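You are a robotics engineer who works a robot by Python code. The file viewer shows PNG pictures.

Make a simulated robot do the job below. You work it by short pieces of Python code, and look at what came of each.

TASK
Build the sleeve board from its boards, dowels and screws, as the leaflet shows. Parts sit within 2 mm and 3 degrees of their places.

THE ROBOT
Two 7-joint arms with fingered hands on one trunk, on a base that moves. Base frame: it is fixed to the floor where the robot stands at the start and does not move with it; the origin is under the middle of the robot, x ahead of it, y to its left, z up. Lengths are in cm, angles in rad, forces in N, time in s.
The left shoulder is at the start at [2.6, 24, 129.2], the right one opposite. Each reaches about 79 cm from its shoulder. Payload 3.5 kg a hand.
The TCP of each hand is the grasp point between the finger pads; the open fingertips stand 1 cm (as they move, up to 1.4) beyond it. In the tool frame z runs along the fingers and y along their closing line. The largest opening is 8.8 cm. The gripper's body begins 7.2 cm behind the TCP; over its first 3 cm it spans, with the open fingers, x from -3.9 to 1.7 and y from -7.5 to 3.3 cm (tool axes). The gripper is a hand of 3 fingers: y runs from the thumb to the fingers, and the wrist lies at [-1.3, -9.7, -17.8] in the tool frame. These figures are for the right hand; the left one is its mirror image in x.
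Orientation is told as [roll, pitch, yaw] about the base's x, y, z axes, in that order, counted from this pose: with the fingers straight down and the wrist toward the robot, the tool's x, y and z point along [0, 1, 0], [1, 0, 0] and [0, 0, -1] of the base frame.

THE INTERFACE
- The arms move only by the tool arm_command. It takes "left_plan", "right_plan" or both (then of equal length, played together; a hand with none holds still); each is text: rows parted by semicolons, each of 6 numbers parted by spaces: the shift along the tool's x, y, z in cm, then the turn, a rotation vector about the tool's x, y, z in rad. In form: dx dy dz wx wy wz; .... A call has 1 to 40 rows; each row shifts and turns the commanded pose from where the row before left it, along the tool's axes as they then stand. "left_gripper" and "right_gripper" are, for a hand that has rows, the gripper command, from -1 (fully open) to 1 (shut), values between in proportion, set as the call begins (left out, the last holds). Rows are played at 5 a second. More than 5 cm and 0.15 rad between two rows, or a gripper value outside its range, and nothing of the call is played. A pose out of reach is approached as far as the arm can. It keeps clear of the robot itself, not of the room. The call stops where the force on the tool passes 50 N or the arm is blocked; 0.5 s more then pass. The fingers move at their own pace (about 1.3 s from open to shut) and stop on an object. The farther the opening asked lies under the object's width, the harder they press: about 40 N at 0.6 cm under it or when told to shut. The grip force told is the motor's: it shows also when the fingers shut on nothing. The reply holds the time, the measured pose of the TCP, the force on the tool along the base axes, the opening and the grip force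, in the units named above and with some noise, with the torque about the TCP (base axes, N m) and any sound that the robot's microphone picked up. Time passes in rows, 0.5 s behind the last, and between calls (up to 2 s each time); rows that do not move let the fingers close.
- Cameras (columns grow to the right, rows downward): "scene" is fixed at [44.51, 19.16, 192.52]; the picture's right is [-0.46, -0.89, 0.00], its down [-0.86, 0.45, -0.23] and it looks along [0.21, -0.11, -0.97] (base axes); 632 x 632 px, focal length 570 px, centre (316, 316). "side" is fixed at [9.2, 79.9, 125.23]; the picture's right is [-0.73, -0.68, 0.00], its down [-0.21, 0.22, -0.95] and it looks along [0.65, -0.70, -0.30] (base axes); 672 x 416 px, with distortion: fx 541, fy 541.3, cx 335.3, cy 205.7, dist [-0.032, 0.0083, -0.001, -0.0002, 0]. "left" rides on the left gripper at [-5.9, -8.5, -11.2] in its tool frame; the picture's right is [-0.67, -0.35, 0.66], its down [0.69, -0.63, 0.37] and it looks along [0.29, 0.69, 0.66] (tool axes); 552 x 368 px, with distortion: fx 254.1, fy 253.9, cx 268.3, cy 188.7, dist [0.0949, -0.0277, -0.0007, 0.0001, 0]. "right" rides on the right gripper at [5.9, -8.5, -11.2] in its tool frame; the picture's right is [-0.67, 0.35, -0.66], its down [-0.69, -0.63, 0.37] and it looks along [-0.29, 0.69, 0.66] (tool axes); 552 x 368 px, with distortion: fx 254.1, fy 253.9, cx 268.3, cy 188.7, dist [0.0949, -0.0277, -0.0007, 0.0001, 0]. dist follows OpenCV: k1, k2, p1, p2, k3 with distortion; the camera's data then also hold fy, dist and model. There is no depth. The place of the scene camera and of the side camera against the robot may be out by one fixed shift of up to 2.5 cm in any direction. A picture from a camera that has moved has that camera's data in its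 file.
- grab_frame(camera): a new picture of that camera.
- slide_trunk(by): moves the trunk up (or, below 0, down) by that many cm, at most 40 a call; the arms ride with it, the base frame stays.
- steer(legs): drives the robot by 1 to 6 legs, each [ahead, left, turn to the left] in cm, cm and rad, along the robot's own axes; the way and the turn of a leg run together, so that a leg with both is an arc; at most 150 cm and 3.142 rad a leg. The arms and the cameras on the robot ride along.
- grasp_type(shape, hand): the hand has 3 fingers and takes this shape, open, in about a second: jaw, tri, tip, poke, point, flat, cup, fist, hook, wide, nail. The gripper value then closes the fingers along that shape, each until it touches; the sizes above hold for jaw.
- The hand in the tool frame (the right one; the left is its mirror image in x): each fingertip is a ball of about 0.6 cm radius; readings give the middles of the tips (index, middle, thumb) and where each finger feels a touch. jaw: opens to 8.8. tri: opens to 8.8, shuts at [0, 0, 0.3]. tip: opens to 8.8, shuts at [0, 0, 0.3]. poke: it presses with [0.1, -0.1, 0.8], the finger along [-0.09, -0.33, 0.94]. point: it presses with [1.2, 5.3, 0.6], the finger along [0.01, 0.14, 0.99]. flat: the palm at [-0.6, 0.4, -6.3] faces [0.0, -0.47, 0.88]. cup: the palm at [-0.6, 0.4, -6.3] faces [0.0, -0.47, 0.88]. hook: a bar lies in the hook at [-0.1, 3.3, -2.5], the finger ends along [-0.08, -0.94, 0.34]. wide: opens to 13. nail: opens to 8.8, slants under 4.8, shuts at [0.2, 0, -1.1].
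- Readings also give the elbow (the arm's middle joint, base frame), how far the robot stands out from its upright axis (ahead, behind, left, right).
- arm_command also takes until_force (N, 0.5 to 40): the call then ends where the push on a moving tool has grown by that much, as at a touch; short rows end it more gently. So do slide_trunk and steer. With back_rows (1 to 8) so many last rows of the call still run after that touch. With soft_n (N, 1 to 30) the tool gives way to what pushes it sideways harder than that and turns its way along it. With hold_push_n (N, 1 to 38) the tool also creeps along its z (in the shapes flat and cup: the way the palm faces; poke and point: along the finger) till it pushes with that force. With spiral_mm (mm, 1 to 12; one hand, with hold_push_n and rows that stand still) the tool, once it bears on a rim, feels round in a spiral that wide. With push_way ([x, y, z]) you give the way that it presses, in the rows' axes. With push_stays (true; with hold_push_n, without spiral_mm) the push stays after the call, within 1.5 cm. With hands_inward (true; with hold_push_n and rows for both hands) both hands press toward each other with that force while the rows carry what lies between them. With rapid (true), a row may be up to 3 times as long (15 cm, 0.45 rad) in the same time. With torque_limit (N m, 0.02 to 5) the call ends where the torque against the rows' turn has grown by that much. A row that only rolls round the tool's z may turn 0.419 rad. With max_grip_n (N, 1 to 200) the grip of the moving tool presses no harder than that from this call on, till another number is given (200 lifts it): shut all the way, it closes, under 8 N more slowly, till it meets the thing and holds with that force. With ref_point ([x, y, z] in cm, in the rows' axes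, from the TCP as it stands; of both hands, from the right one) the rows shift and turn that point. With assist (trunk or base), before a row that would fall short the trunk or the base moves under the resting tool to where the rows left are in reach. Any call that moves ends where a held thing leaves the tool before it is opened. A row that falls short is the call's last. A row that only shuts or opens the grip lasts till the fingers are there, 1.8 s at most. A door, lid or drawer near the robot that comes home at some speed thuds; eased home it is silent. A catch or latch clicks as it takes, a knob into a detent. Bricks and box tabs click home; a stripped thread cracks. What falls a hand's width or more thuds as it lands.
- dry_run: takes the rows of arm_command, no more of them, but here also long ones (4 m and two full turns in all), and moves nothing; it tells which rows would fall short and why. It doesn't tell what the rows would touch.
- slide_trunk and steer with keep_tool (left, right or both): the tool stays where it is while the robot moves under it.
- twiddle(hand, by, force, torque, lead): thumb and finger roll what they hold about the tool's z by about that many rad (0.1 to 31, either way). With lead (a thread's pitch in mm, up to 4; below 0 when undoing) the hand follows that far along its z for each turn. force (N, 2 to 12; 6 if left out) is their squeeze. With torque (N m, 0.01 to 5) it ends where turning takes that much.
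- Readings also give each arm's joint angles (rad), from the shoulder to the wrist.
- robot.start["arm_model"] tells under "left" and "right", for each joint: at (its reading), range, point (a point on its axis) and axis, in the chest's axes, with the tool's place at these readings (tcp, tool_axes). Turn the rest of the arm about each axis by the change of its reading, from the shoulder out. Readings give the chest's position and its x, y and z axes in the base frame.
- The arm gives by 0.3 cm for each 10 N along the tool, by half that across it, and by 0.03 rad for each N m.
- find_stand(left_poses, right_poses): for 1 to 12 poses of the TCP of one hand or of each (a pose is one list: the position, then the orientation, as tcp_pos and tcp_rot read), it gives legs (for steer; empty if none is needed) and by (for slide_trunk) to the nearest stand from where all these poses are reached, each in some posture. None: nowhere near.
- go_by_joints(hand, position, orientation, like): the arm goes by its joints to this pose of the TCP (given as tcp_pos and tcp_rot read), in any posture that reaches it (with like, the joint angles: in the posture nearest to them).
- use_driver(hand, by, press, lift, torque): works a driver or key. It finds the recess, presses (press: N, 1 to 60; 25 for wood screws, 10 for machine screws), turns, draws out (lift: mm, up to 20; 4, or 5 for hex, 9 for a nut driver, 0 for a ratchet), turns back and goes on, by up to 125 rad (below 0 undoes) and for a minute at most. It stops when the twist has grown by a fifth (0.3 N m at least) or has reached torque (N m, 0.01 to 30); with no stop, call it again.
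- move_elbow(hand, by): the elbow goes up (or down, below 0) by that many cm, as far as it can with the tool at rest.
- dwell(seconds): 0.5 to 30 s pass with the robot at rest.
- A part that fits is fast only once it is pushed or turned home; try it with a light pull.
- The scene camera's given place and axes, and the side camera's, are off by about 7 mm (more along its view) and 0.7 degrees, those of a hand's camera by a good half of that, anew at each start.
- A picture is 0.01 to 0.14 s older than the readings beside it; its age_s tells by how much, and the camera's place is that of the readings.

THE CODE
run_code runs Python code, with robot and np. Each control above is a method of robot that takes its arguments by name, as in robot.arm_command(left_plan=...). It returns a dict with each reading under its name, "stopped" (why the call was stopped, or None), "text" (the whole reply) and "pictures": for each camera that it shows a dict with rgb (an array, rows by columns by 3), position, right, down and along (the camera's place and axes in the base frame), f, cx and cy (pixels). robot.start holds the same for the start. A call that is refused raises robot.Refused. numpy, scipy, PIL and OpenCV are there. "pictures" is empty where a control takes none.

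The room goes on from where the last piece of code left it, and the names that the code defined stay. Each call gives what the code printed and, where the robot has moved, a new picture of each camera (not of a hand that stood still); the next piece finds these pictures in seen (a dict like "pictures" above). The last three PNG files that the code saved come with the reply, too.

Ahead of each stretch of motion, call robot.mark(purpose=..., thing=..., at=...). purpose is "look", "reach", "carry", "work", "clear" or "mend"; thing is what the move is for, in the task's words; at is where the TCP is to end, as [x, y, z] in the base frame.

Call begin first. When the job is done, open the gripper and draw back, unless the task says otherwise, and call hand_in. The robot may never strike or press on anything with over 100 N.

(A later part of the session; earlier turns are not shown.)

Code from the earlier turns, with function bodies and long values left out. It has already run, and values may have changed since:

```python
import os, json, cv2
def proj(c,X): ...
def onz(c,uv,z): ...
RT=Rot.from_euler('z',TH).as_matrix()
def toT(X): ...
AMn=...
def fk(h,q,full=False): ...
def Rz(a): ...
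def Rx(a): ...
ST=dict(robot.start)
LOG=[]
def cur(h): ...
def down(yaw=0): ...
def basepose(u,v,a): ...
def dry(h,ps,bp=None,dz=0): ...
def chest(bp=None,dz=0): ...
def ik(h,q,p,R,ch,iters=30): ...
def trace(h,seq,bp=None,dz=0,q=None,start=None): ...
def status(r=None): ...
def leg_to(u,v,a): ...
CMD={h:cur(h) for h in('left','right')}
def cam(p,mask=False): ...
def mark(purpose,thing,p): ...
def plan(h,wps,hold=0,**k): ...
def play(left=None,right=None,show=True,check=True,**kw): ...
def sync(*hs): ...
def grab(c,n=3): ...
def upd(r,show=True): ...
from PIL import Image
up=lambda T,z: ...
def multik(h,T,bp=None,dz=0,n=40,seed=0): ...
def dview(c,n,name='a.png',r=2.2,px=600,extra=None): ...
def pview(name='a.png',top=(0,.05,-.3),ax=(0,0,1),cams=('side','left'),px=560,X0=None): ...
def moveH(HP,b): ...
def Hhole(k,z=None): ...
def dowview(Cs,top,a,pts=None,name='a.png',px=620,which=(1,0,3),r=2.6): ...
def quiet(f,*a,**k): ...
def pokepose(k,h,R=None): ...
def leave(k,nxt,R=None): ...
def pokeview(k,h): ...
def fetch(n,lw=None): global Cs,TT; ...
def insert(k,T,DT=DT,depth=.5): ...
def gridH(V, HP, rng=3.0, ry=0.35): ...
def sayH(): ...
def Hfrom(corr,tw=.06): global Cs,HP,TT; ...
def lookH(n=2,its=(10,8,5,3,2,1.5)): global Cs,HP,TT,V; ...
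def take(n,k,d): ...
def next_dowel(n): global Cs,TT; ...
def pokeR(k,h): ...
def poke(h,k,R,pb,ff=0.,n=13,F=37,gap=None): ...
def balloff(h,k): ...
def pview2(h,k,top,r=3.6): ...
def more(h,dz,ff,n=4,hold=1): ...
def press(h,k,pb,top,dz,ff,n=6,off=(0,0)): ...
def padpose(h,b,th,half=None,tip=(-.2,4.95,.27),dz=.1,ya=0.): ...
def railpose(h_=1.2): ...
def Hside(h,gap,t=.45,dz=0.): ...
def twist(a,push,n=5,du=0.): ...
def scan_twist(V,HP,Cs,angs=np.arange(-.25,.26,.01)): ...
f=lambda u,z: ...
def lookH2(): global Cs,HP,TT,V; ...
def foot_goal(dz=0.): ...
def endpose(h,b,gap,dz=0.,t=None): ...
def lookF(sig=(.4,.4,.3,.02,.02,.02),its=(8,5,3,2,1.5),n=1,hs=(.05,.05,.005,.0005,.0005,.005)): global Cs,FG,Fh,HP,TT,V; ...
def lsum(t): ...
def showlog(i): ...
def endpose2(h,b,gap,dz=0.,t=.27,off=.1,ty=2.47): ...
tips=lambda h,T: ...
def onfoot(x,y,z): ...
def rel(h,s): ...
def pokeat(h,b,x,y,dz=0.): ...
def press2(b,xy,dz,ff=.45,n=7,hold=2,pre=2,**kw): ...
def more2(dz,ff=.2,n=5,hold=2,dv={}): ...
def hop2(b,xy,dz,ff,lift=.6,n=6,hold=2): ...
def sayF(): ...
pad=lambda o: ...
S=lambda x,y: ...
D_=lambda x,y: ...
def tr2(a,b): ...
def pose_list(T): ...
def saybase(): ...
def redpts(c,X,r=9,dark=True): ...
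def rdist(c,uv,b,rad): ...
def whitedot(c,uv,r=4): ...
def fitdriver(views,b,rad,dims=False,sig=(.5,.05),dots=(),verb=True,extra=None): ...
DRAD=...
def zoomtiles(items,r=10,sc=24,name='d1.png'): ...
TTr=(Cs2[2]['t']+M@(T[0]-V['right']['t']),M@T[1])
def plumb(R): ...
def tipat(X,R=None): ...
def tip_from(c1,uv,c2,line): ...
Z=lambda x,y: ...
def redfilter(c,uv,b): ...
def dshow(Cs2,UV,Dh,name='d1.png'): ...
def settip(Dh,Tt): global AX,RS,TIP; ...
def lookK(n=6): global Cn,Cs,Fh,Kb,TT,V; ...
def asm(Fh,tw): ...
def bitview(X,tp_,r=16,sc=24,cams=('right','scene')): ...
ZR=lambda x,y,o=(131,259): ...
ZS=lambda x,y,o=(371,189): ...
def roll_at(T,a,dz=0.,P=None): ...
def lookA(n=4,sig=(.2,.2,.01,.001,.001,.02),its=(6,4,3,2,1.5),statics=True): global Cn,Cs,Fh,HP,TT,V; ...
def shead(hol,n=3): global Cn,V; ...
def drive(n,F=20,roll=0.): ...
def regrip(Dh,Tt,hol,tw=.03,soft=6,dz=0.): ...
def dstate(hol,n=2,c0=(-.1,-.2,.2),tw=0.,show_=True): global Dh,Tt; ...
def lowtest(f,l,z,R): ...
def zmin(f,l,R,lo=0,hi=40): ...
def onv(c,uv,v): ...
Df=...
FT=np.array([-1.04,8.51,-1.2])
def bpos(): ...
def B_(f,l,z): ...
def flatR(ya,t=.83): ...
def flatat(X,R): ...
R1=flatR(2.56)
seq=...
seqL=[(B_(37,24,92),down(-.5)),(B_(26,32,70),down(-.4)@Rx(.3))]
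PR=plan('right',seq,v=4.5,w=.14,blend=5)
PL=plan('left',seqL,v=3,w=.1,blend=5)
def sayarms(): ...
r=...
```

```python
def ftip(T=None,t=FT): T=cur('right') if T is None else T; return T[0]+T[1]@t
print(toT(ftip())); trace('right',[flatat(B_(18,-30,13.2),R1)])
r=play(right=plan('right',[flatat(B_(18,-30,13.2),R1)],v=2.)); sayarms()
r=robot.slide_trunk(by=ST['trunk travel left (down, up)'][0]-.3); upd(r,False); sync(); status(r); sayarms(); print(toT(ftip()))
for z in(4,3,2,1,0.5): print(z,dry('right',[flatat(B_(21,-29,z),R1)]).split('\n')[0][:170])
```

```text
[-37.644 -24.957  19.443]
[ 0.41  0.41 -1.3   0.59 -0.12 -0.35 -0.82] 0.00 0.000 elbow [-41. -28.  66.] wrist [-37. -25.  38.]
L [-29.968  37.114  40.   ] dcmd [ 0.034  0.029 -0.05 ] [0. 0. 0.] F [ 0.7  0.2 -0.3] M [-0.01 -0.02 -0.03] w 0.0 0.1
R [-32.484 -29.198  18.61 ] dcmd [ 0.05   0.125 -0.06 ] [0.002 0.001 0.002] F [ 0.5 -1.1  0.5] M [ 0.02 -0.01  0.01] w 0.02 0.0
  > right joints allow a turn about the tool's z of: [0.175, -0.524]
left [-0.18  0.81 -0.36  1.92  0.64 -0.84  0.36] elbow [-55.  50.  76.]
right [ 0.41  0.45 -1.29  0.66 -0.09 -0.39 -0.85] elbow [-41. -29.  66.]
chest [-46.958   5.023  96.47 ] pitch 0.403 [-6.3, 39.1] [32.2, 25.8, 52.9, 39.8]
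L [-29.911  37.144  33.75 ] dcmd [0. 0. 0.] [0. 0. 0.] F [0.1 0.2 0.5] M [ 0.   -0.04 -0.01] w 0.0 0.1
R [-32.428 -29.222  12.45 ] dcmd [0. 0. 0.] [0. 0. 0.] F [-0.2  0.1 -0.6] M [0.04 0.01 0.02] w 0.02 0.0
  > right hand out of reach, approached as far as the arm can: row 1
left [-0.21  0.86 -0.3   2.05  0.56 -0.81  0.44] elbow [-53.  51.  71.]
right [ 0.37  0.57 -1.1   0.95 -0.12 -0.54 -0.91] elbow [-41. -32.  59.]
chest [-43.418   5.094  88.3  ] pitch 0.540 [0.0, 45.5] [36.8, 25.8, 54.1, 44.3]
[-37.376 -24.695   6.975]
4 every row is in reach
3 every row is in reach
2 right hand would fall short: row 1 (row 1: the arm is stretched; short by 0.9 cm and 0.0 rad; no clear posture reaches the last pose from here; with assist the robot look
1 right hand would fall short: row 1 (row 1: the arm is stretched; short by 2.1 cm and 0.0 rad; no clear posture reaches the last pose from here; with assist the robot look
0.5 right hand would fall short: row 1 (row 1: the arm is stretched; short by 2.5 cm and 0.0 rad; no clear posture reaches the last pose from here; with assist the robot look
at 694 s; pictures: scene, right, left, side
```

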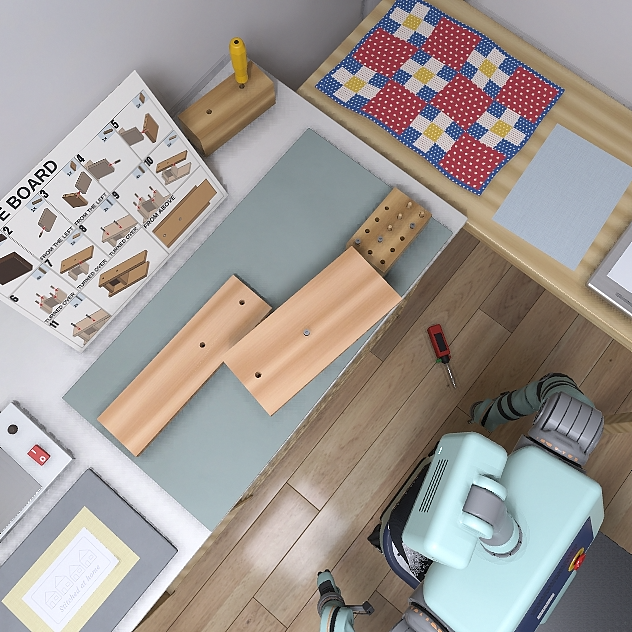

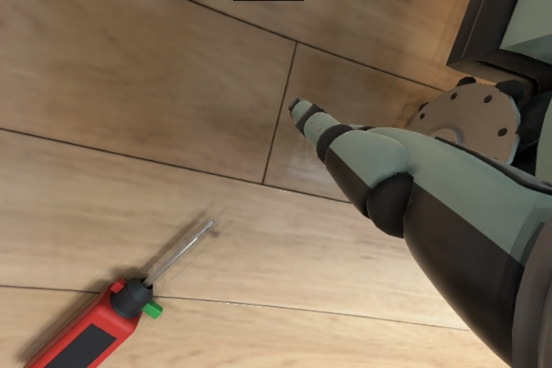

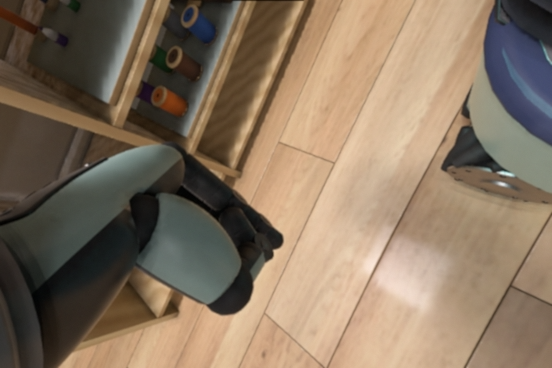

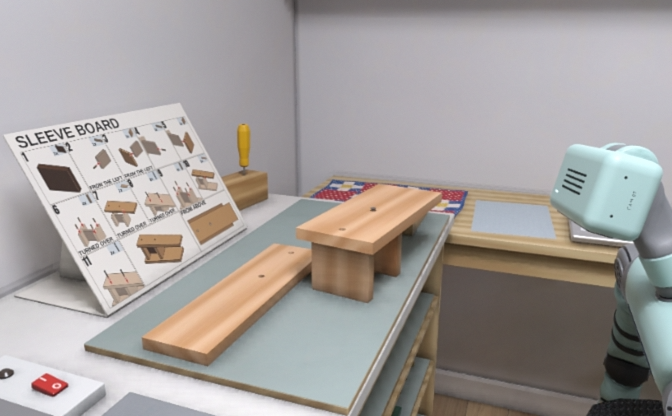

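```python
def lookD(n=3,sig=(1.,.15),show_=True,flat=True,cams=('right','scene'),extra=None):
    global Df,Cd,TTr
    vs=[cam(grab(k,n)) for k in cams]; vs=[dict(c,sig=(.4,.004)) if k in('right','left') else dict(c,sig=(.02,.0003)) for c,k in zip(vs,cams)]
    ex=(lambda g,C:np.r_[(g['t'][2]-2.05)/.02,g['R'][2,0]/.004,g['R'][2,2]/.004]) if flat else extra
    Df,_,Cd,UV=fitdriver(vs,Df,DRAD,sig=sig,extra=ex,verb=False)
    if cams[0]=='right':
        M=Cd[0]['R']@vs[0]['R'].T; T=cur('right'); TTr=(Cd[0]['t']+M@(T[0]-vs[0]['t']),M@T[1]); print('finger',toT(ftip(TTr)),'shift',(ftip(TTr)-ftip())@RT)
    print('centre',toT(Df['t']),'axis',Df['R'][:,2]@RT,'up',Df['R'][2,:2],'tip',toT(Df['t']-Df['R'][:,2]*16.6),'back',toT(Df['t']+Df['R'][:,2]*5.4))
    if show_: dshow(Cd,UV,Df)
lookD()
c=Cd[0]
for nm,p in(('green end',(160,315)),('green root',(146,305)),('red end',(115,287)),('tip',(212,222))): print(nm,Df['R'].T@(np.ravel(onz(c,p,2.05))-Df['t']))
def family(h,T,bp=None,n=60,seed=1):
    rng=np.random.default_rng(seed); rg=AMn[h]['rng']; ch=chest(bp,0); out=[]
    for i in range(n):
        q0=rg[:,0]+(rg[:,1]-rg[:,0])*(.1+.8*rng.random(7)); q0[:2]=np.array(ST[h+'_joint angles'])[:2]; q0[3]=.6
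        q,ep,er,el,wr=ik(h,q0,*T,ch,40)
        if ep<.1 and er<.01 and all(np.abs(q-o[0]).max()>.5 for o in out): out.append((q,el,wr))
    out.sort(key=lambda o:o[0][2]); o_,Rb=bpos() if bp is None else bp
    for q,el,wr in out: print('  ',np.round(q,2),'elbow',np.round(Rb.T@(el-o_)),'wrist',np.round(Rb.T@(wr-o_)))
    return out
fam=family('right',flatat(B_(24,-32,5.5),R1))
p,R,ps,ax=fk('right',np.array(ST['right_joint angles']),True); ch=chest(); o_,Rb=bpos(); print(np.round((ch[0]+ps@ch[1].T-o_)@Rb,1))
```

```text
finger [-37.468 -24.407   7.047] shift [-0.092  0.289  0.072]
centre [-15.026 -40.855   2.05 ] axis [ 0.825 -0.566  0.   ] up [0. 1.] tip [-28.715 -31.465   2.048] back [-10.573 -43.909   2.051]
green end [ 3.153 -0.    -6.389]
green root [ 1.415  0.    -6.384]
red end [-1.907  0.001 -6.095]
tip [ -0.22    0.002 -16.508]
   [ 0.82  0.51 -2.05  0.7  -0.03 -0.41 -0.1 ] elbow [ 25. -34.  59.] wrist [ 24. -32.  30.]
   [ 0.55  0.52 -1.2   0.7   0.05 -0.37 -1.03] elbow [ 19. -35.  58.] wrist [ 24. -32.  30.]
   [ 0.42  0.43 -0.73  0.7   0.12 -0.37 -1.56] elbow [ 16. -34.  58.] wrist [ 24. -32.  30.]
   [ 0.34  0.14  0.16  0.69  0.2  -0.4  -2.57] elbow [ 13. -28.  56.] wrist [ 24. -32.  30.]
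   [ 0.56 -0.13  1.25  0.7   0.21 -0.44  2.66] elbow [ 17. -22.  56.] wrist [ 24. -32.  30.]
   [ 0.79 -0.12  1.96  0.7   0.17 -0.47  2.05] elbow [ 22. -21.  57.] wrist [ 24. -32.  30.]
   [ 0.92 -0.02  2.46  0.7   0.13 -0.47  1.61] elbow [ 25. -22.  57.] wrist [ 24. -32.  30.]
[[ 15.6 -17.3  86.5]
 [ 16.3 -24.   86.2]
 [ 15.4 -28.7  78.5]
 [ 14.  -37.3  59.1]
 [ 14.9 -36.6  49.6]
 [ 18.2 -29.7  31.7]
 [ 19.  -30.3  26.3]]
at 694 s; pictures: d1.png
```

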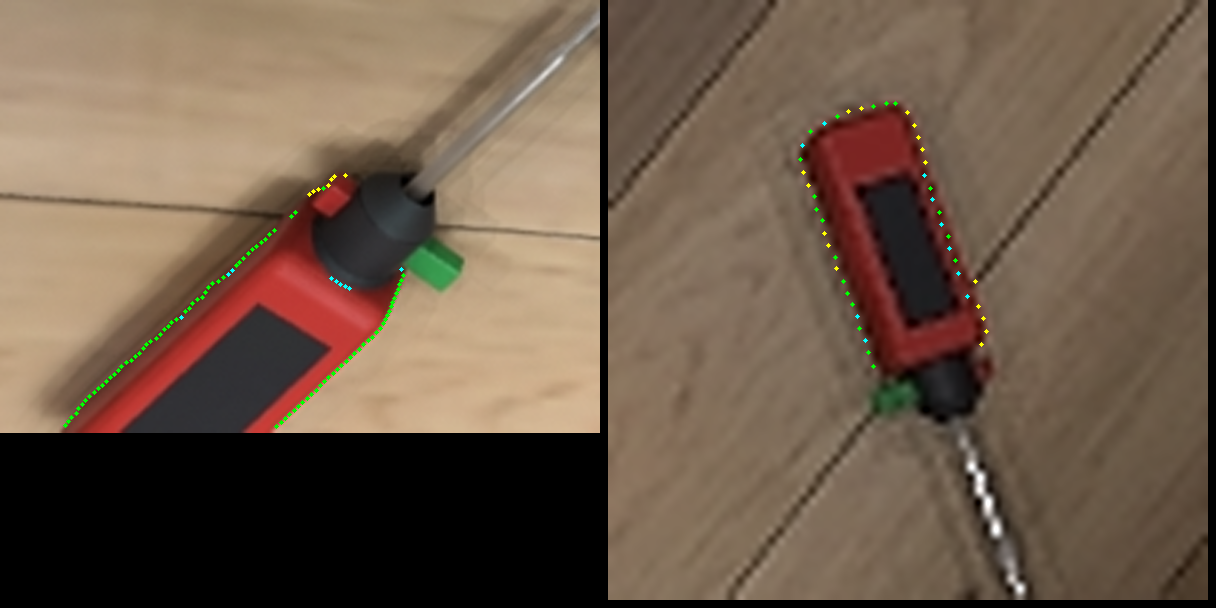

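```python
Xt=Df['t']+Df['R'][:,2]*-3.4; bp=basepose(-42,-4.5,0.); rel_=bp[1].T@(Xt-bp[0]); print(rel_)
Tr_=flatat(B_(rel_[0],rel_[1],5.7),R1); trace('right',[Tr_])
mark('mend','electric driver',flatat(Xt*[1,1,0]+[0,0,5.7],R1)[0])
r=play(right=plan('right',[Tr_],v=1.6)); sayarms()
lg_=leg_to(-42,-4.5,0.); print(lg_)
r=robot.steer(legs=[lg_]); upd(r,False); sync(); status(r); saybase(); sayarms(); lookD()
```

```text
[ 24.17  -34.431   2.05 ]
[ 0.55  0.55 -1.22  0.67  0.06 -0.31 -1.04] 0.00 0.000 elbow [-36. -31.  59.] wrist [-31. -29.  30.]
L [-29.902  37.064  33.62 ] dcmd [ 0.009 -0.08  -0.13 ] [-0.002  0.002  0.002] F [ 0.3 -0.5  0.1] M [-0.   -0.01  0.01] w 0.0 0.0
R [-26.276 -33.587  10.99 ] dcmd [ 0.057  0.124 -0.18 ] [ 0.003  0.    -0.   ] F [-0.  -0.1 -0.6] M [ 0.01 -0.01  0.  ] w 0.02 0.0
  > right joints allow a turn about the tool's z of: [0.698, -0.698]
left [-0.2   0.86 -0.3   2.05  0.56 -0.81  0.44] elbow [-53.  51.  71.]
right [ 0.55  0.56 -1.22  0.69  0.05 -0.31 -1.03] elbow [-36. -31.  59.]
chest [-43.216   5.084  88.36 ] pitch 0.541 [0.0, 45.5] [36.9, 25.8, 54.1, 44.2]
[13.677598405003259, -9.608923445612524, -0.006999999999999951]
L [-15.778  27.245  33.64 ] dcmd [0. 0. 0.] [0. 0. 0.] F [-0.1 -0.3  1. ] M [ 0.01 -0.02  0.03] w 0.0 0.1
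R [-12.702 -43.422  11.06 ] dcmd [0. 0. 0.] [0. 0. 0.] F [-0.3 -0.2 -1.3] M [ 0.02 -0.01  0.  ] w 0.02 0.0
base [-42.066  -4.685] 0.002 [0.0, 45.4]
left [-0.2   0.86 -0.3   2.05  0.56 -0.81  0.44] elbow [-39.  42.  70.]
right [ 0.55  0.56 -1.22  0.69  0.05 -0.32 -1.03] elbow [-23. -41.  59.]
chest [-29.46   -4.861  88.36 ] pitch 0.542 [0.0, 45.4] [36.9, 25.6, 54.1, 44.2]
Traceback (most recent call last):
  File "code314", line 6, in <module>
    r=robot.steer(legs=[lg_]); upd(r,False); sync(); status(r); saybase(); sayarms(); lookD()
                                                                                      ~~~~~^^
  File "code313", line 5, in lookD
    Df,_,Cd,UV=fitdriver(vs,Df,DRAD,sig=sig,extra=ex,verb=False)
               ~~~~~~~~~^^^^^^^^^^^^^^^^^^^^^^^^^^^^^^^^^^^^^^^^
  File "code278", line 3, in fitdriver
    UV=[redpts(c,b['t']) for c in views]; nv=len(views)
        ~~~~~~^^^^^^^^^^
  File "code277", line 5, in redpts
    n,lab,st,_=cv2.connectedComponentsWithStats(m); k=1+np.argmax(st[1:,4]); m=(lab==k).astype(np.uint8)
                                                        ~~~~~~~~~^^^^^^^^^^
ValueError: attempt to get argmax of an empty sequence
at 699 s; pictures: scene, right, left, side
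```

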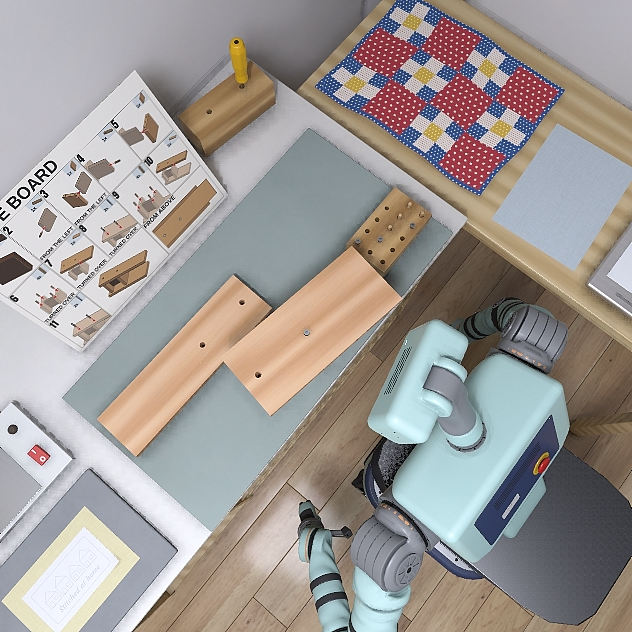

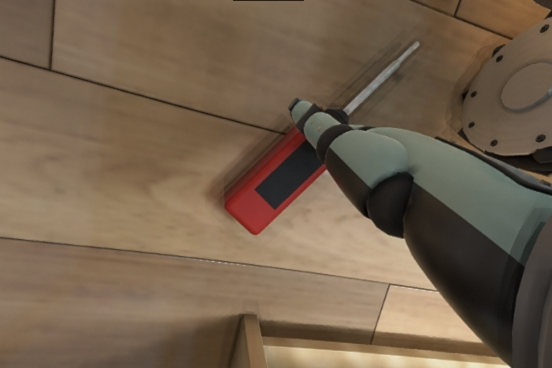

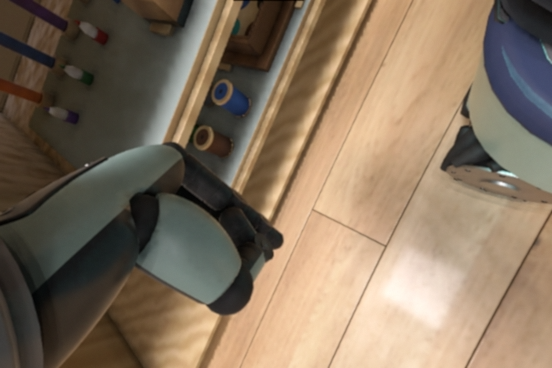

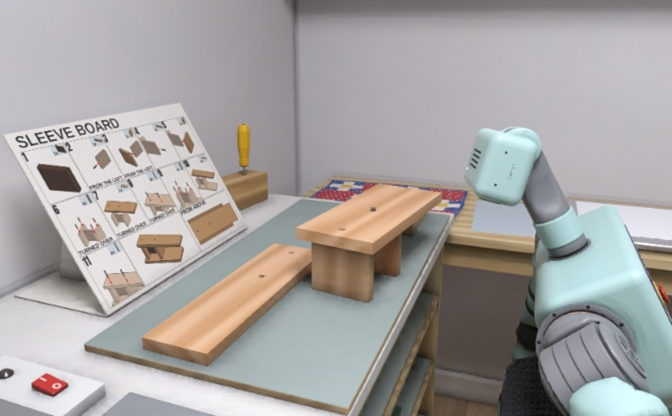

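```python
def lookD(n=3,sig=(1.,.15),show_=True,extra='flat',px=()):
    global Df,Cd
    c=dict(cam(grab('right',n)),sig=(.01,.0005))
    def ex(g,C):
        o=[(proj(C[0],g['t']+g['R']@l)[0]-uv)/.5 for l,uv in px]
        if extra=='flat': o.append(np.r_[(g['t'][2]-2.05)/.25,g['R'][2,0]/.006,g['R'][2,2]/.006])
        elif extra: o.append(extra(g))
        return np.concatenate(o+[np.zeros(1)])
    Df,_,Cd,UV=fitdriver([c],Df,DRAD,sig=sig,extra=ex,verb=False)
    print('centre',toT(Df['t']),'axis',Df['R'][:,2]@RT,'up',Df['R'][2,:2],'tip',toT(Df['t']-Df['R'][:,2]*16.55),'back',toT(Df['t']+Df['R'][:,2]*5.4))
    print('middle finger on driver',Df['R'].T@(ftip(t=np.array(ST['right_fingertips'][1]))-Df['t']),'index',Df['R'].T@(ftip(t=np.array(ST['right_fingertips'][0]))-Df['t']))
    if show_: dshow(Cd,UV,Df)
lookD(px=[((0,0,-16.55),(418.5,42.5))])
mark('mend','electric driver',cur('right')[0]-[0,0,1])
p0,R=CMD['right']; zf=ftip()[2]; dzt=(Df['t'][2]+2.05+.6)-zf; print(dzt)
r=play(right=[(p0+[0,0,z],R) for z in np.linspace(0,dzt-.45,5)[1:]]+[(p0+[0,0,dzt-.45],R)]*2); print(toT(ftip()),ST['right_fingertips'],ST.get('right_mean force'))
```

```text
centre [-14.954 -41.136   2.26 ] axis [ 0.83  -0.558  0.001] up [-0.003  1.   ] tip [-28.683 -31.893   2.237] back [-10.475 -44.151   2.268]
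middle finger on driver [ 0.292  3.359 -4.134] index [-1.652  4.264 -3.755]
-0.6943494237671448
L [-15.816  27.207  33.66 ] dcmd [-0.038 -0.038  0.02 ] [-0.001 -0.002 -0.004] F [ 0.5  0.6 -0.6] M [-0.01  0.02 -0.03] w 0.0 0.0
R [-13.108 -43.586  10.03 ] dcmd [-0.407 -0.164  0.114] [0.016 0.021 0.   ] F [ 3.8 -1.1 16.9] M [ 0.69  0.68 -0.08] w 0.02 0.0
  > right_touch: [-, [-0.84, 9.41, -1.27], -]
  > right joints allow a turn about the tool's z of: [0.349, -0.349]
[-18.142 -38.924   4.751] [[1.01, 8.01, -2.02], [-1.04, 8.72, -1.36], [3.41, 4.79, -3.96]] [3.19, -0.39, 15.5]
at 700 s; pictures: scene, right, side, d1.png
```

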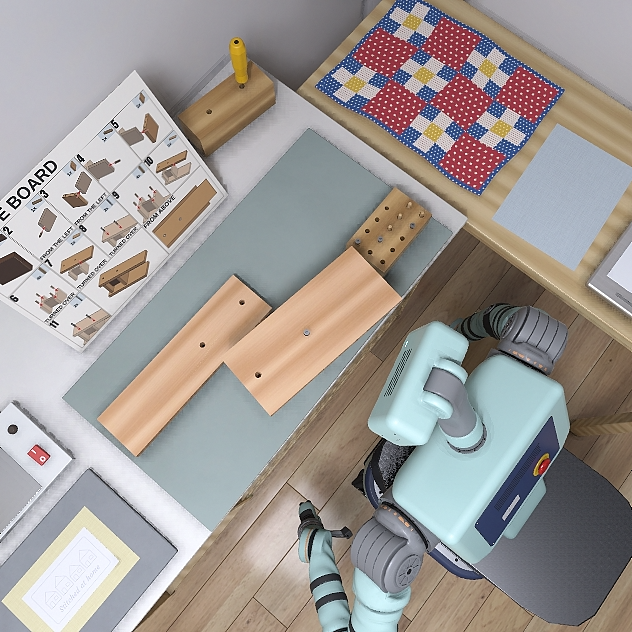

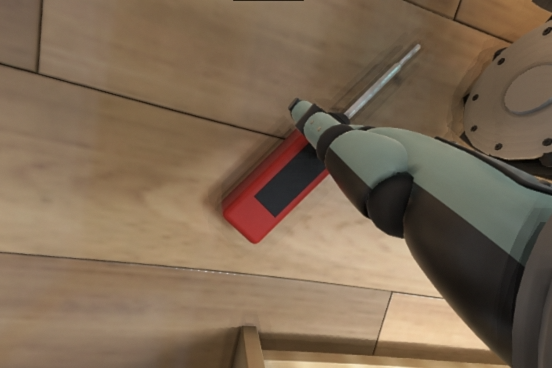

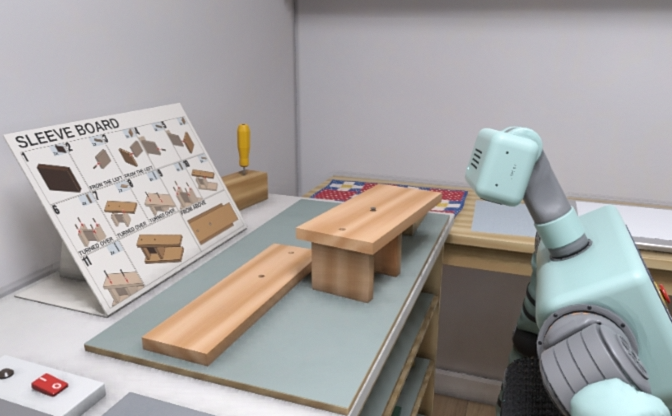

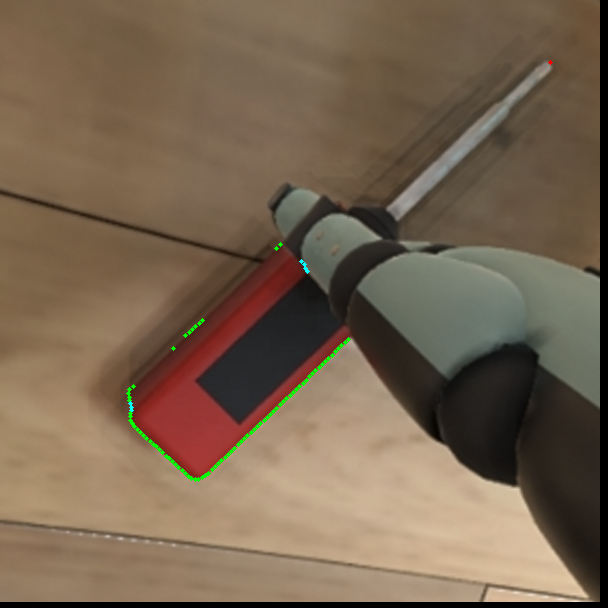

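```python
r=play(right=[up(CMD['right'],.14)]*3,check=False)
mark('mend','electric driver',cur('right')[0]+RT@[-3,3,0])
T_=cur('right'); r=robot.steer(legs=[[-3.,2.6,0.]]); upd(r,False); status(r); saybase(); print(ST['right_fingertips'])
CMD['right']=(CMD['right'][0]+cur('right')[0]-T_[0],CMD['right'][1]); sync('left')
Image.fromarray(cam(grab('right',2))['rgb']).save('d1.png')
```

```text
L [-15.908  27.246  33.72 ] dcmd [-0.13   0.001  0.08 ] [-0.001 -0.002 -0.002] F [0.6 0.5 0.3] M [0.   0.01 0.02] w 0.0 0.0
R [-12.798 -43.598  10.13 ] dcmd [-0.097 -0.176  0.074] [0.007 0.008 0.003] F [ 2.2 -1.5  6.2] M [ 0.24  0.21 -0.01] w 0.02 0.0
  > right_touch: [-, [-0.79, 9.62, -1.69], -]
  > right joints allow a turn about the tool's z of: [0.349, -0.349]
STOPPED: stopped in leg 1: the force on the tool passed its limit at 77 N (the readings are from after the stop); the commanded pose is now the measured one
L [-16.535  27.817  33.59 ] dcmd [-0.757  0.572 -0.05 ] [ 0.001  0.001 -0.   ] F [0.7 0.3 0.8] M [ 0.02 -0.02  0.02] w 0.0 0.0
R [-13.808 -42.93   10.1  ] dcmd [-1.106  0.492  0.044] [ 0.014  0.019 -0.   ] F [ 0.6 -0.6 -0.1] M [ 0.01 -0.    0.02] w 0.02 0.0
  > stops so far: 1, the hardest at 77 N
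  > stopped in leg 1: the force on the tool passed its limit at 77 N (the readings are from after the stop); the commanded pose is now the measured one
base [-42.921  -4.343] 0.004 [0.0, 45.4]
[[1.01, 8.01, -2.02], [-0.89, 8.86, -1.72], [3.41, 4.79, -3.96]]
at 703 s; hardest force stop 77 N; pictures: scene, right, left, side, d1.png
```

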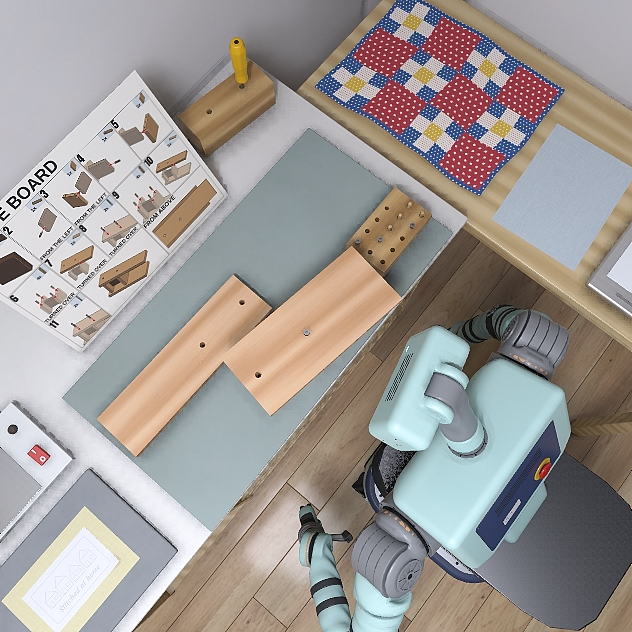

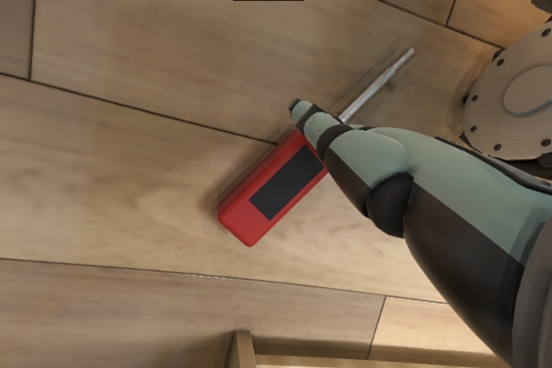

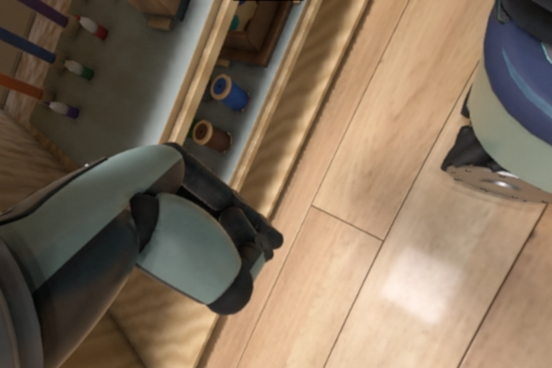

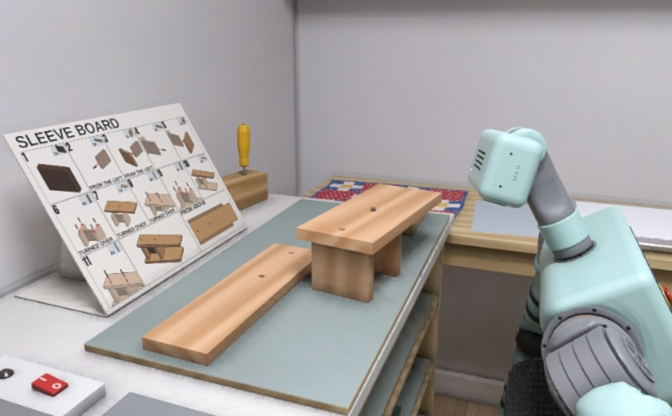

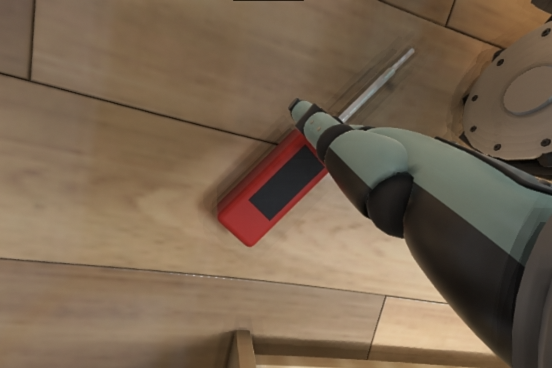

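```python
sync(); status(); saybase(); sayarms()
ims={k:grab(k,2) for k in ('right','left','scene','side')}
Image.fromarray(cv2.resize(ims['right']['rgb'].astype(np.uint8),None,fx=2,fy=2,interpolation=cv2.INTER_CUBIC)).save('a.png')
Image.fromarray(cv2.resize(ims['left']['rgb'].astype(np.uint8),None,fx=2,fy=2,interpolation=cv2.INTER_CUBIC)).save('b.png')
A=np.zeros((632,632+672,3),np.uint8); A[:,:632]=ims['scene']['rgb']; A[:416,632:]=ims['side']['rgb']; Image.fromarray(A).save('c.png')
print(ST.keys())
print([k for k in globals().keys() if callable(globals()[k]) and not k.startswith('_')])
```

```text
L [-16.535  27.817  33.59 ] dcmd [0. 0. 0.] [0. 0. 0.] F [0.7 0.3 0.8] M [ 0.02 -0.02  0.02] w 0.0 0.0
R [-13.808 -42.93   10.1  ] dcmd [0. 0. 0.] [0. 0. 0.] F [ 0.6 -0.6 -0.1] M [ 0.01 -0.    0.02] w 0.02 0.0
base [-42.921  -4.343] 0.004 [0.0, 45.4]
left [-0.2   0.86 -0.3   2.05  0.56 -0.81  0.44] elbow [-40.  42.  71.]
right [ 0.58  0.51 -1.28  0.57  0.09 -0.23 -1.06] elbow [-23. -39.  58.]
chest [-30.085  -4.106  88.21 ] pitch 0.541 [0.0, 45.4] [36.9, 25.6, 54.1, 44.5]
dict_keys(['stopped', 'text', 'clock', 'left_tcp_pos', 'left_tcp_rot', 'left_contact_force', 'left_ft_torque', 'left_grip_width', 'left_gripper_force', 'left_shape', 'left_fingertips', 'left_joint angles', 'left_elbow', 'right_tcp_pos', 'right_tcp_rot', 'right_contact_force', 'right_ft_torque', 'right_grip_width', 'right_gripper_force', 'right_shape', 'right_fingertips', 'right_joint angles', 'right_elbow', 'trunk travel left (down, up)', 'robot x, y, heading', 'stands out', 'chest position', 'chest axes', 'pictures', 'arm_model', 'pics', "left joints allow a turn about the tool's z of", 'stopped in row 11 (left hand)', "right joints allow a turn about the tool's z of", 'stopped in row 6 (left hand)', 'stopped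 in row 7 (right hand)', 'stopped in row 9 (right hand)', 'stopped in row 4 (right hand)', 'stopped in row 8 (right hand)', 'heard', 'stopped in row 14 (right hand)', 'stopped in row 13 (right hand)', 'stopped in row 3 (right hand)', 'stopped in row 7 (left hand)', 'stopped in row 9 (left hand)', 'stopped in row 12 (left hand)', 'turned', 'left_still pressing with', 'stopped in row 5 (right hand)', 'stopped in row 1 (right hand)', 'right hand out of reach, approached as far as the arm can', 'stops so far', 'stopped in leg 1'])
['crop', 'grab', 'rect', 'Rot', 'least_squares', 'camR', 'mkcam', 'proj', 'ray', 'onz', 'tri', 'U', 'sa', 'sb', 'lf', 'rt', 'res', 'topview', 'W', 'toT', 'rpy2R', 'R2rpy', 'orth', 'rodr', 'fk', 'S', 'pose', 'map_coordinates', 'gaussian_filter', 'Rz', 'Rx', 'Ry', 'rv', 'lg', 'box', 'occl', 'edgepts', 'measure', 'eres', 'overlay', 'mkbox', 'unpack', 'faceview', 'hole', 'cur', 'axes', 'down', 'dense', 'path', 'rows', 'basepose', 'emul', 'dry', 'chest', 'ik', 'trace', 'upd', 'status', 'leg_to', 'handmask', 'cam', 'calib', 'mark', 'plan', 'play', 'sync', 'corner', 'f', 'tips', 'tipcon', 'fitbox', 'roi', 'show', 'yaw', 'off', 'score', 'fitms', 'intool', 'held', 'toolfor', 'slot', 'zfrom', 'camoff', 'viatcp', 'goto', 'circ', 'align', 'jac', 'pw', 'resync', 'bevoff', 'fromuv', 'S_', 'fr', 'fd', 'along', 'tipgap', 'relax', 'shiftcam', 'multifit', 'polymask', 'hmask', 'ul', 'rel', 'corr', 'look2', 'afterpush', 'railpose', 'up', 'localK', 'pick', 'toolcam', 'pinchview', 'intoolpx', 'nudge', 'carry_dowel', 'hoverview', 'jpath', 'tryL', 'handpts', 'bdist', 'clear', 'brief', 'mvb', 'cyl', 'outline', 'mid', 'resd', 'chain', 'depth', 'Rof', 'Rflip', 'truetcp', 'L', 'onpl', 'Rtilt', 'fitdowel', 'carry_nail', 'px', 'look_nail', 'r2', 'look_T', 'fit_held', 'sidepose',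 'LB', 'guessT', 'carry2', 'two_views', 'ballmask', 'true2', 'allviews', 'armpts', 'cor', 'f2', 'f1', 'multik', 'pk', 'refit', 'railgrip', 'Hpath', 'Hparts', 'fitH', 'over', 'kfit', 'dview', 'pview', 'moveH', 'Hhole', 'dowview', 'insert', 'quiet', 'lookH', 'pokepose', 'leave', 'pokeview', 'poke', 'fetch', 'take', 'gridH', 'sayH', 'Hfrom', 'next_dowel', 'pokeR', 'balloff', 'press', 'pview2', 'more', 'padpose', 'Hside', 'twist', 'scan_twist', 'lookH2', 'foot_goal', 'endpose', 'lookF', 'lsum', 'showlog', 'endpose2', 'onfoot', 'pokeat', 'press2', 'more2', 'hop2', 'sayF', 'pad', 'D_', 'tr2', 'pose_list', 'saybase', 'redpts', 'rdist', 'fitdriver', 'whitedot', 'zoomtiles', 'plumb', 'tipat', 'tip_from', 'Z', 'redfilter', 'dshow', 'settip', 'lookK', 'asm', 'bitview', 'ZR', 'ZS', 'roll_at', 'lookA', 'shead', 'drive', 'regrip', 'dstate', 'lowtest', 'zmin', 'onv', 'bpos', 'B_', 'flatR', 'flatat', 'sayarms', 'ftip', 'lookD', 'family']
at 703 s; pictures: a.png, b.png, c.png
```

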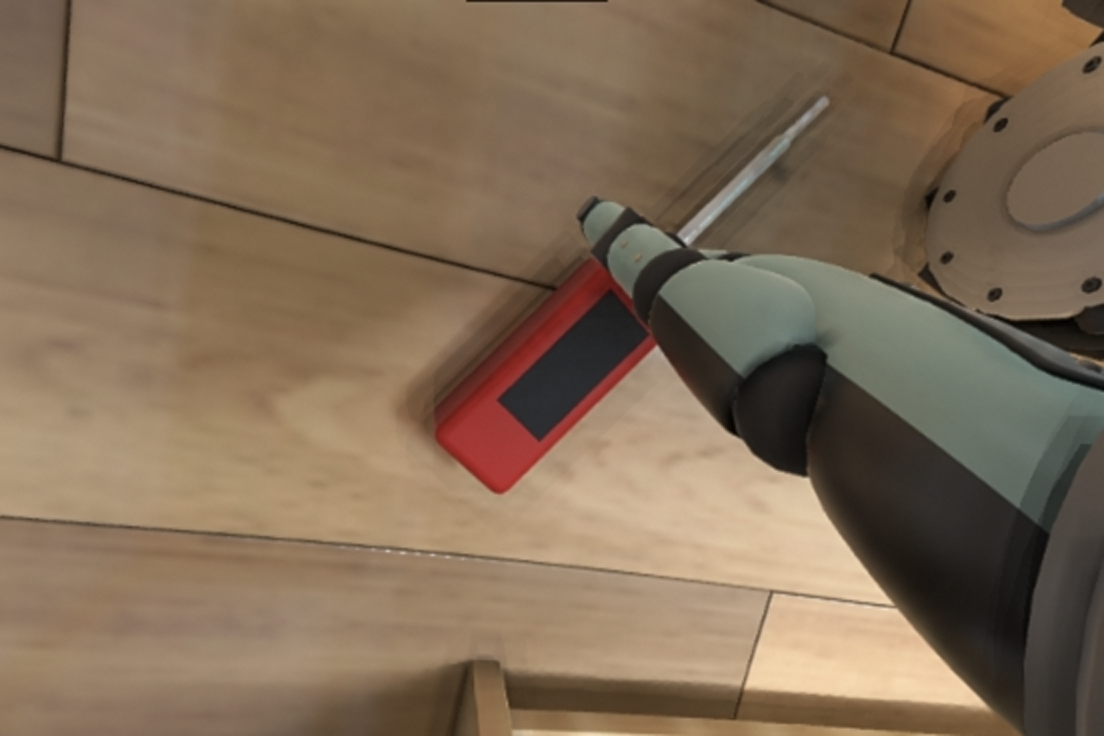

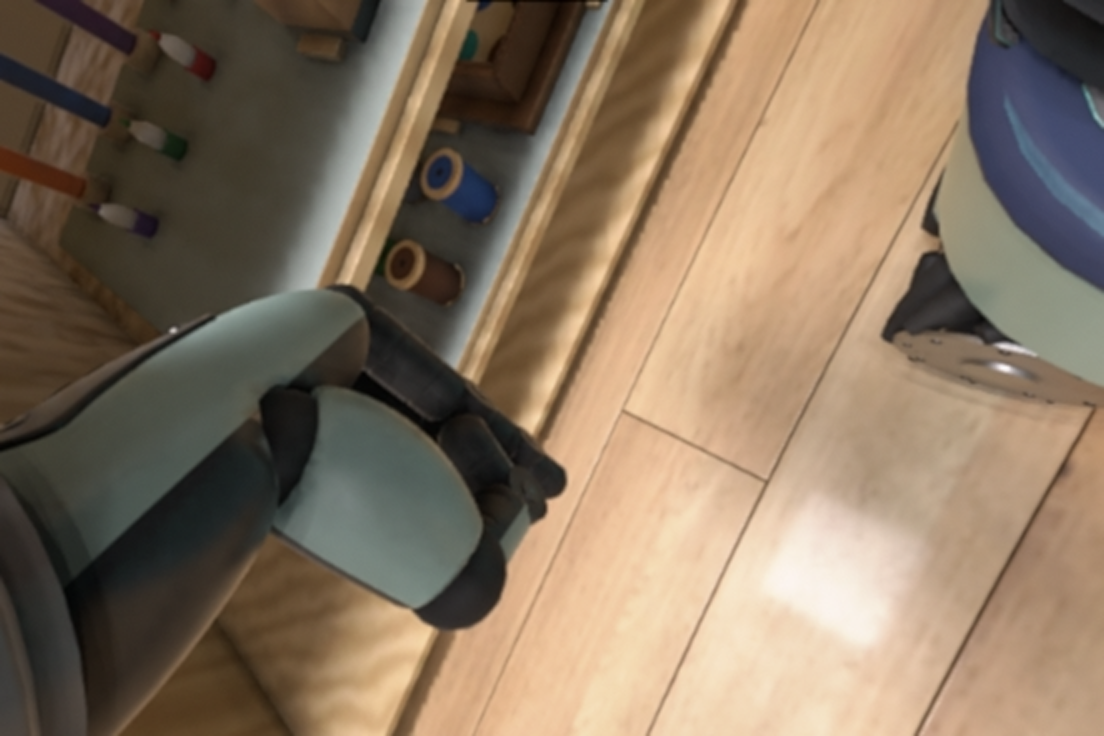

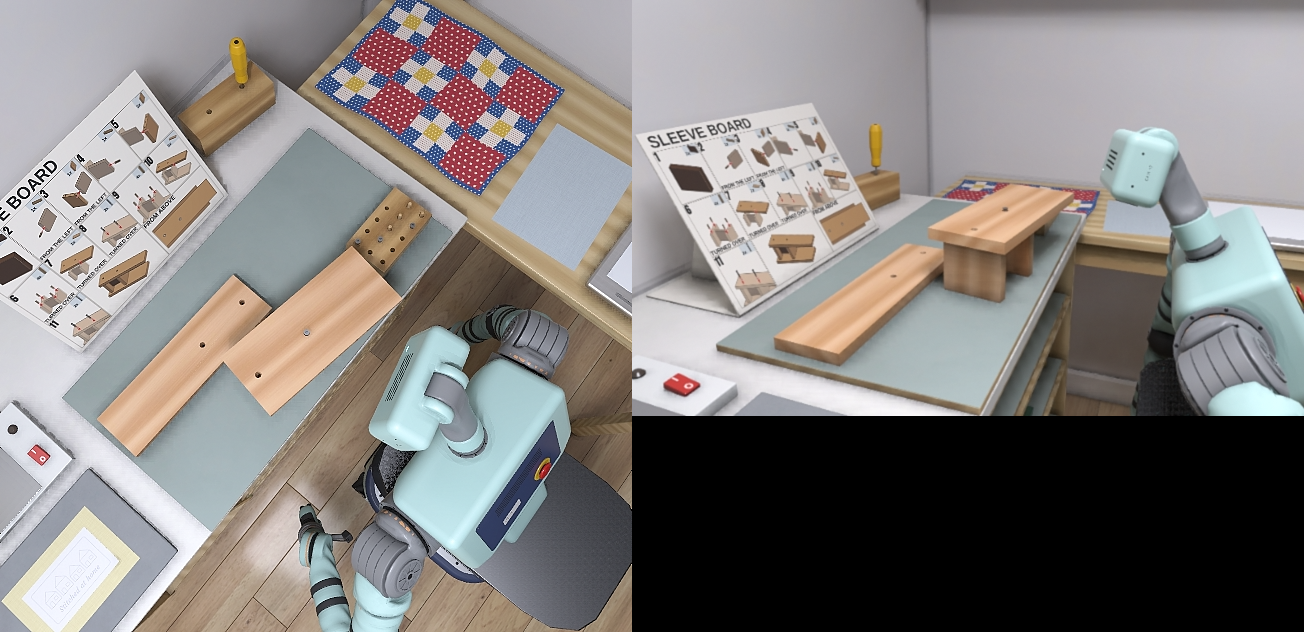

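```python
lookD(px=[((0,0,-16.55),(413,49))])
print(ST['right_fingertips'])
cs=cam(ims['scene']); cr=cam(ims['right'])
for uv in [(566,338),(560,322),(545,312),(565,352)]: print('shoulder',uv,toT(onz(cs,uv,86.2)))
for uv in [(468,222),(550,278),(630,333)]: print('edge',uv,toT(onz(cs,uv,81.5)))
for uv in [(461,118),(464,105),(470,140)]: print('wheel',uv,toT(onz(cr,uv,0)))
for uv in [(235,330),(250,330),(255,352),(400,360),(255,340),(400,347)]: print('bench',uv,toT(onz(cr,uv,0)))
for l in LOG[-3:]: print(l if isinstance(l,str) else {k:l[k] for k in l if k=='text'})
```

```text
centre [-15.391 -40.976   2.064] axis [ 0.833 -0.554 -0.002] up [-0.001  1.   ] tip [-29.172 -31.811   2.092] back [-10.894 -43.966   2.055]
middle finger on driver [ 0.197  2.843 -4.984] index [-1.708  3.658 -4.625]
[[1.01, 8.01, -2.02], [-0.89, 8.86, -1.72], [3.41, 4.79, -3.96]]
shoulder (566, 338) [[-29.656 -32.6    86.2  ]]
shoulder (560, 322) [[-27.037 -34.499  86.2  ]]
shoulder (545, 312) [[-23.701 -34.332  86.2  ]]
shoulder (565, 352) [[-31.001 -30.211  86.2  ]]
edge (468, 222) [[ -1.173 -42.459  81.5  ]]
edge (550, 278) [[-21.278 -43.053  81.5  ]]
edge (630, 333) [[-40.031 -43.543  81.5  ]]
wheel (461, 118) [[-25.644 -22.681   0.   ]]
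wheel (464, 105) [[-26.897 -22.887   0.   ]]
wheel (470, 140) [[-23.802 -20.689   0.   ]]
bench (235, 330) [[  0.639 -41.035   0.   ]]
bench (250, 330) [[  0.561 -39.448   0.   ]]
bench (255, 352) [[  3.067 -38.338   0.   ]]
bench (400, 360) [[  3.135 -19.996   0.   ]]
bench (255, 340) [[  1.677 -38.651   0.   ]]
bench (400, 347) [[  1.408 -20.55    0.   ]]
{'text': "clock: 700.4\nleft_tcp_pos: [31.0, 27.55, 33.66]\nleft_tcp_rot: [-0.003, 0.303, -0.007]\nleft_contact_force: [0.2, 0.7, -0.6]\nleft_mean force: [-0.13, -0.05, -0.18]\nleft_ft_torque: [-0.02, 0.01, -0.03]\nleft_grip_width: 0.0\nleft_gripper_force: 0.0\nleft_shape: poke\nleft_fingertips: [[-0.22, -0.07, 0.23], [0.81, -0.39, -3.98], [-0.45, -0.24, -3.38]]\nleft_joint angles: [-0.202, 0.86, -0.302, 2.046, 0.562, -0.81, 0.436]\nleft_elbow: [3.76, 31.76, 70.46]\nright_tcp_pos: [61.19, -36.54, 10.03]\nright_tcp_rot: [-0.004, 0.802, 2.948]\nright_contact_force: [3.9, 0.5, 16.9]\nright_mean force: [3.19, -0.39, 15.5]\nright_ft_torque: [0.37, 0.9, -0.08]\nright_grip_width: 0.02\nright_gripper_force: 0.0\nright_shape: flat\nright_fingertips: [[1.01, 8.01, -2.02], [-1.04, 8.72, -1.36], [3.41, 4.79, -3.96]]\nright_touch: [-, [-0.84, 9.41, -1.27], -]\nright_joint angles: [0.59, 0.49, -1.288, 0.525, 0.093, -0.199, -1.066]\nright_elbow: [51.16, -35.43, 58.09]\nright joints allow a turn about the tool's z of: [0.349, -0.349]\ntrunk travel left (down, up): [0.0, 45.4]\nrobot x, y, heading: [19.29, -12.06, 0.404]\nstands out: [36.8, 25.6, 54.2, 44.4]\nchest position: [30.82, -7.15, 88.33]\nchest axes: [[0.7891, 0.3357, -0.5144], [-0.3923, 0.9198, -0.0016], [0.4726, 0.2031, 0.8575]]"}
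{'text': "clock: 701.4\nleft_tcp_pos: [30.9, 27.55, 33.72]\nleft_tcp_rot: [-0.003, 0.303, -0.005]\nleft_contact_force: [0.4, 0.7, 0.3]\nleft_mean force: [0.0, -0.2, -0.19]\nleft_ft_torque: [0.0, 0.01, 0.02]\nleft_grip_width: 0.0\nleft_gripper_force: 0.0\nleft_shape: poke\nleft_fingertips: [[-0.22, -0.07, 0.23], [0.81, -0.39, -3.98], [-0.45, -0.24, -3.38]]\nleft_joint angles: [-0.204, 0.862, -0.3, 2.049, 0.56, -0.81, 0.438]\nleft_elbow: [3.76, 31.76, 70.46]\nright_tcp_pos: [61.48, -36.43, 10.13]\nright_tcp_rot: [-0.004, 0.818, 2.951]\nright_contact_force: [2.6, -0.5, 6.2]\nright_mean force: [2.12, -0.4, 5.56]\nright_ft_torque: [0.14, 0.29, -0.01]\nright_grip_width: 0.02\nright_gripper_force: 0.0\nright_shape: flat\nright_fingertips: [[1.01, 8.01, -2.02], [-0.94, 8.96, -1.68], [3.41, 4.79, -3.96]]\nright_touch: [-, [-0.79, 9.62, -1.69], -]\nright_joint angles: [0.576, 0.489, -1.239, 0.536, 0.035, -0.22, -1.049]\nright_elbow: [50.97, -35.44, 57.7]\nright joints allow a turn about the tool's z of: [0.349, -0.349]\ntrunk travel left (down, up): [0.0, 45.4]\nrobot x, y, heading: [19.29, -12.06, 0.404]\nstands out: [36.9, 25.6, 54.1, 44.3]\nchest position: [30.88, -7.13, 88.24]\nchest axes: [[0.7887, 0.3359, -0.5149], [-0.3923, 0.9198, -0.0009], [0.4734, 0.2027, 0.8572]]"}
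{'text': 'clock: 703.2\nleft_tcp_pos: [30.1, 27.83, 33.59]\nleft_tcp_rot: [-0.002, 0.306, -0.003]\nleft_contact_force: [0.5, 0.5, 0.8]\nleft_ft_torque: [0.03, -0.01, 0.02]\nleft_grip_width: 0.0\nleft_gripper_force: 0.0\nleft_shape: poke\nleft_fingertips: [[-0.22, -0.07, 0.23], [0.81, -0.39, -3.98], [-0.45, -0.24, -3.38]]\nleft_joint angles: [-0.204, 0.862, -0.3, 2.049, 0.56, -0.81, 0.438]\nleft_elbow: [2.88, 31.72, 70.55]\nright_tcp_pos: [60.29, -36.21, 10.1]\nright_tcp_rot: [-0.003, 0.804, 2.948]\nright_contact_force: [0.8, -0.3, -0.1]\nright_ft_torque: [0.01, 0.0, 0.02]\nright_grip_width: 0.02\nright_gripper_force: 0.0\nright_shape: flat\nright_fingertips: [[1.01, 8.01, -2.02], [-0.89, 8.86, -1.72], [3.41, 4.79, -3.96]]\nright_joint angles: [0.581, 0.511, -1.279, 0.569, 0.093, -0.227, -1.059]\nright_elbow: [50.62, -35.72, 58.02]\ntrunk travel left (down, up): [0.0, 45.4]\nrobot x, y, heading: [18.4, -12.09, 0.406]\nstands out: [36.9, 25.6, 54.1, 44.5]\nchest position: [30.12, -6.85, 88.21]\nchest axes: [[0.7884, 0.3361, -0.5153], [-0.3923, 0.9198, -0.0003], [0.4739, 0.2024, 0.857]]\nstops so far: 1, the hardest at 77 N\nstopped in leg 1: the force on the tool passed its limit at 77 N (the readings are from after the stop); the commanded pose is now the measured one'}
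at 703 s; pictures: d1.png
```

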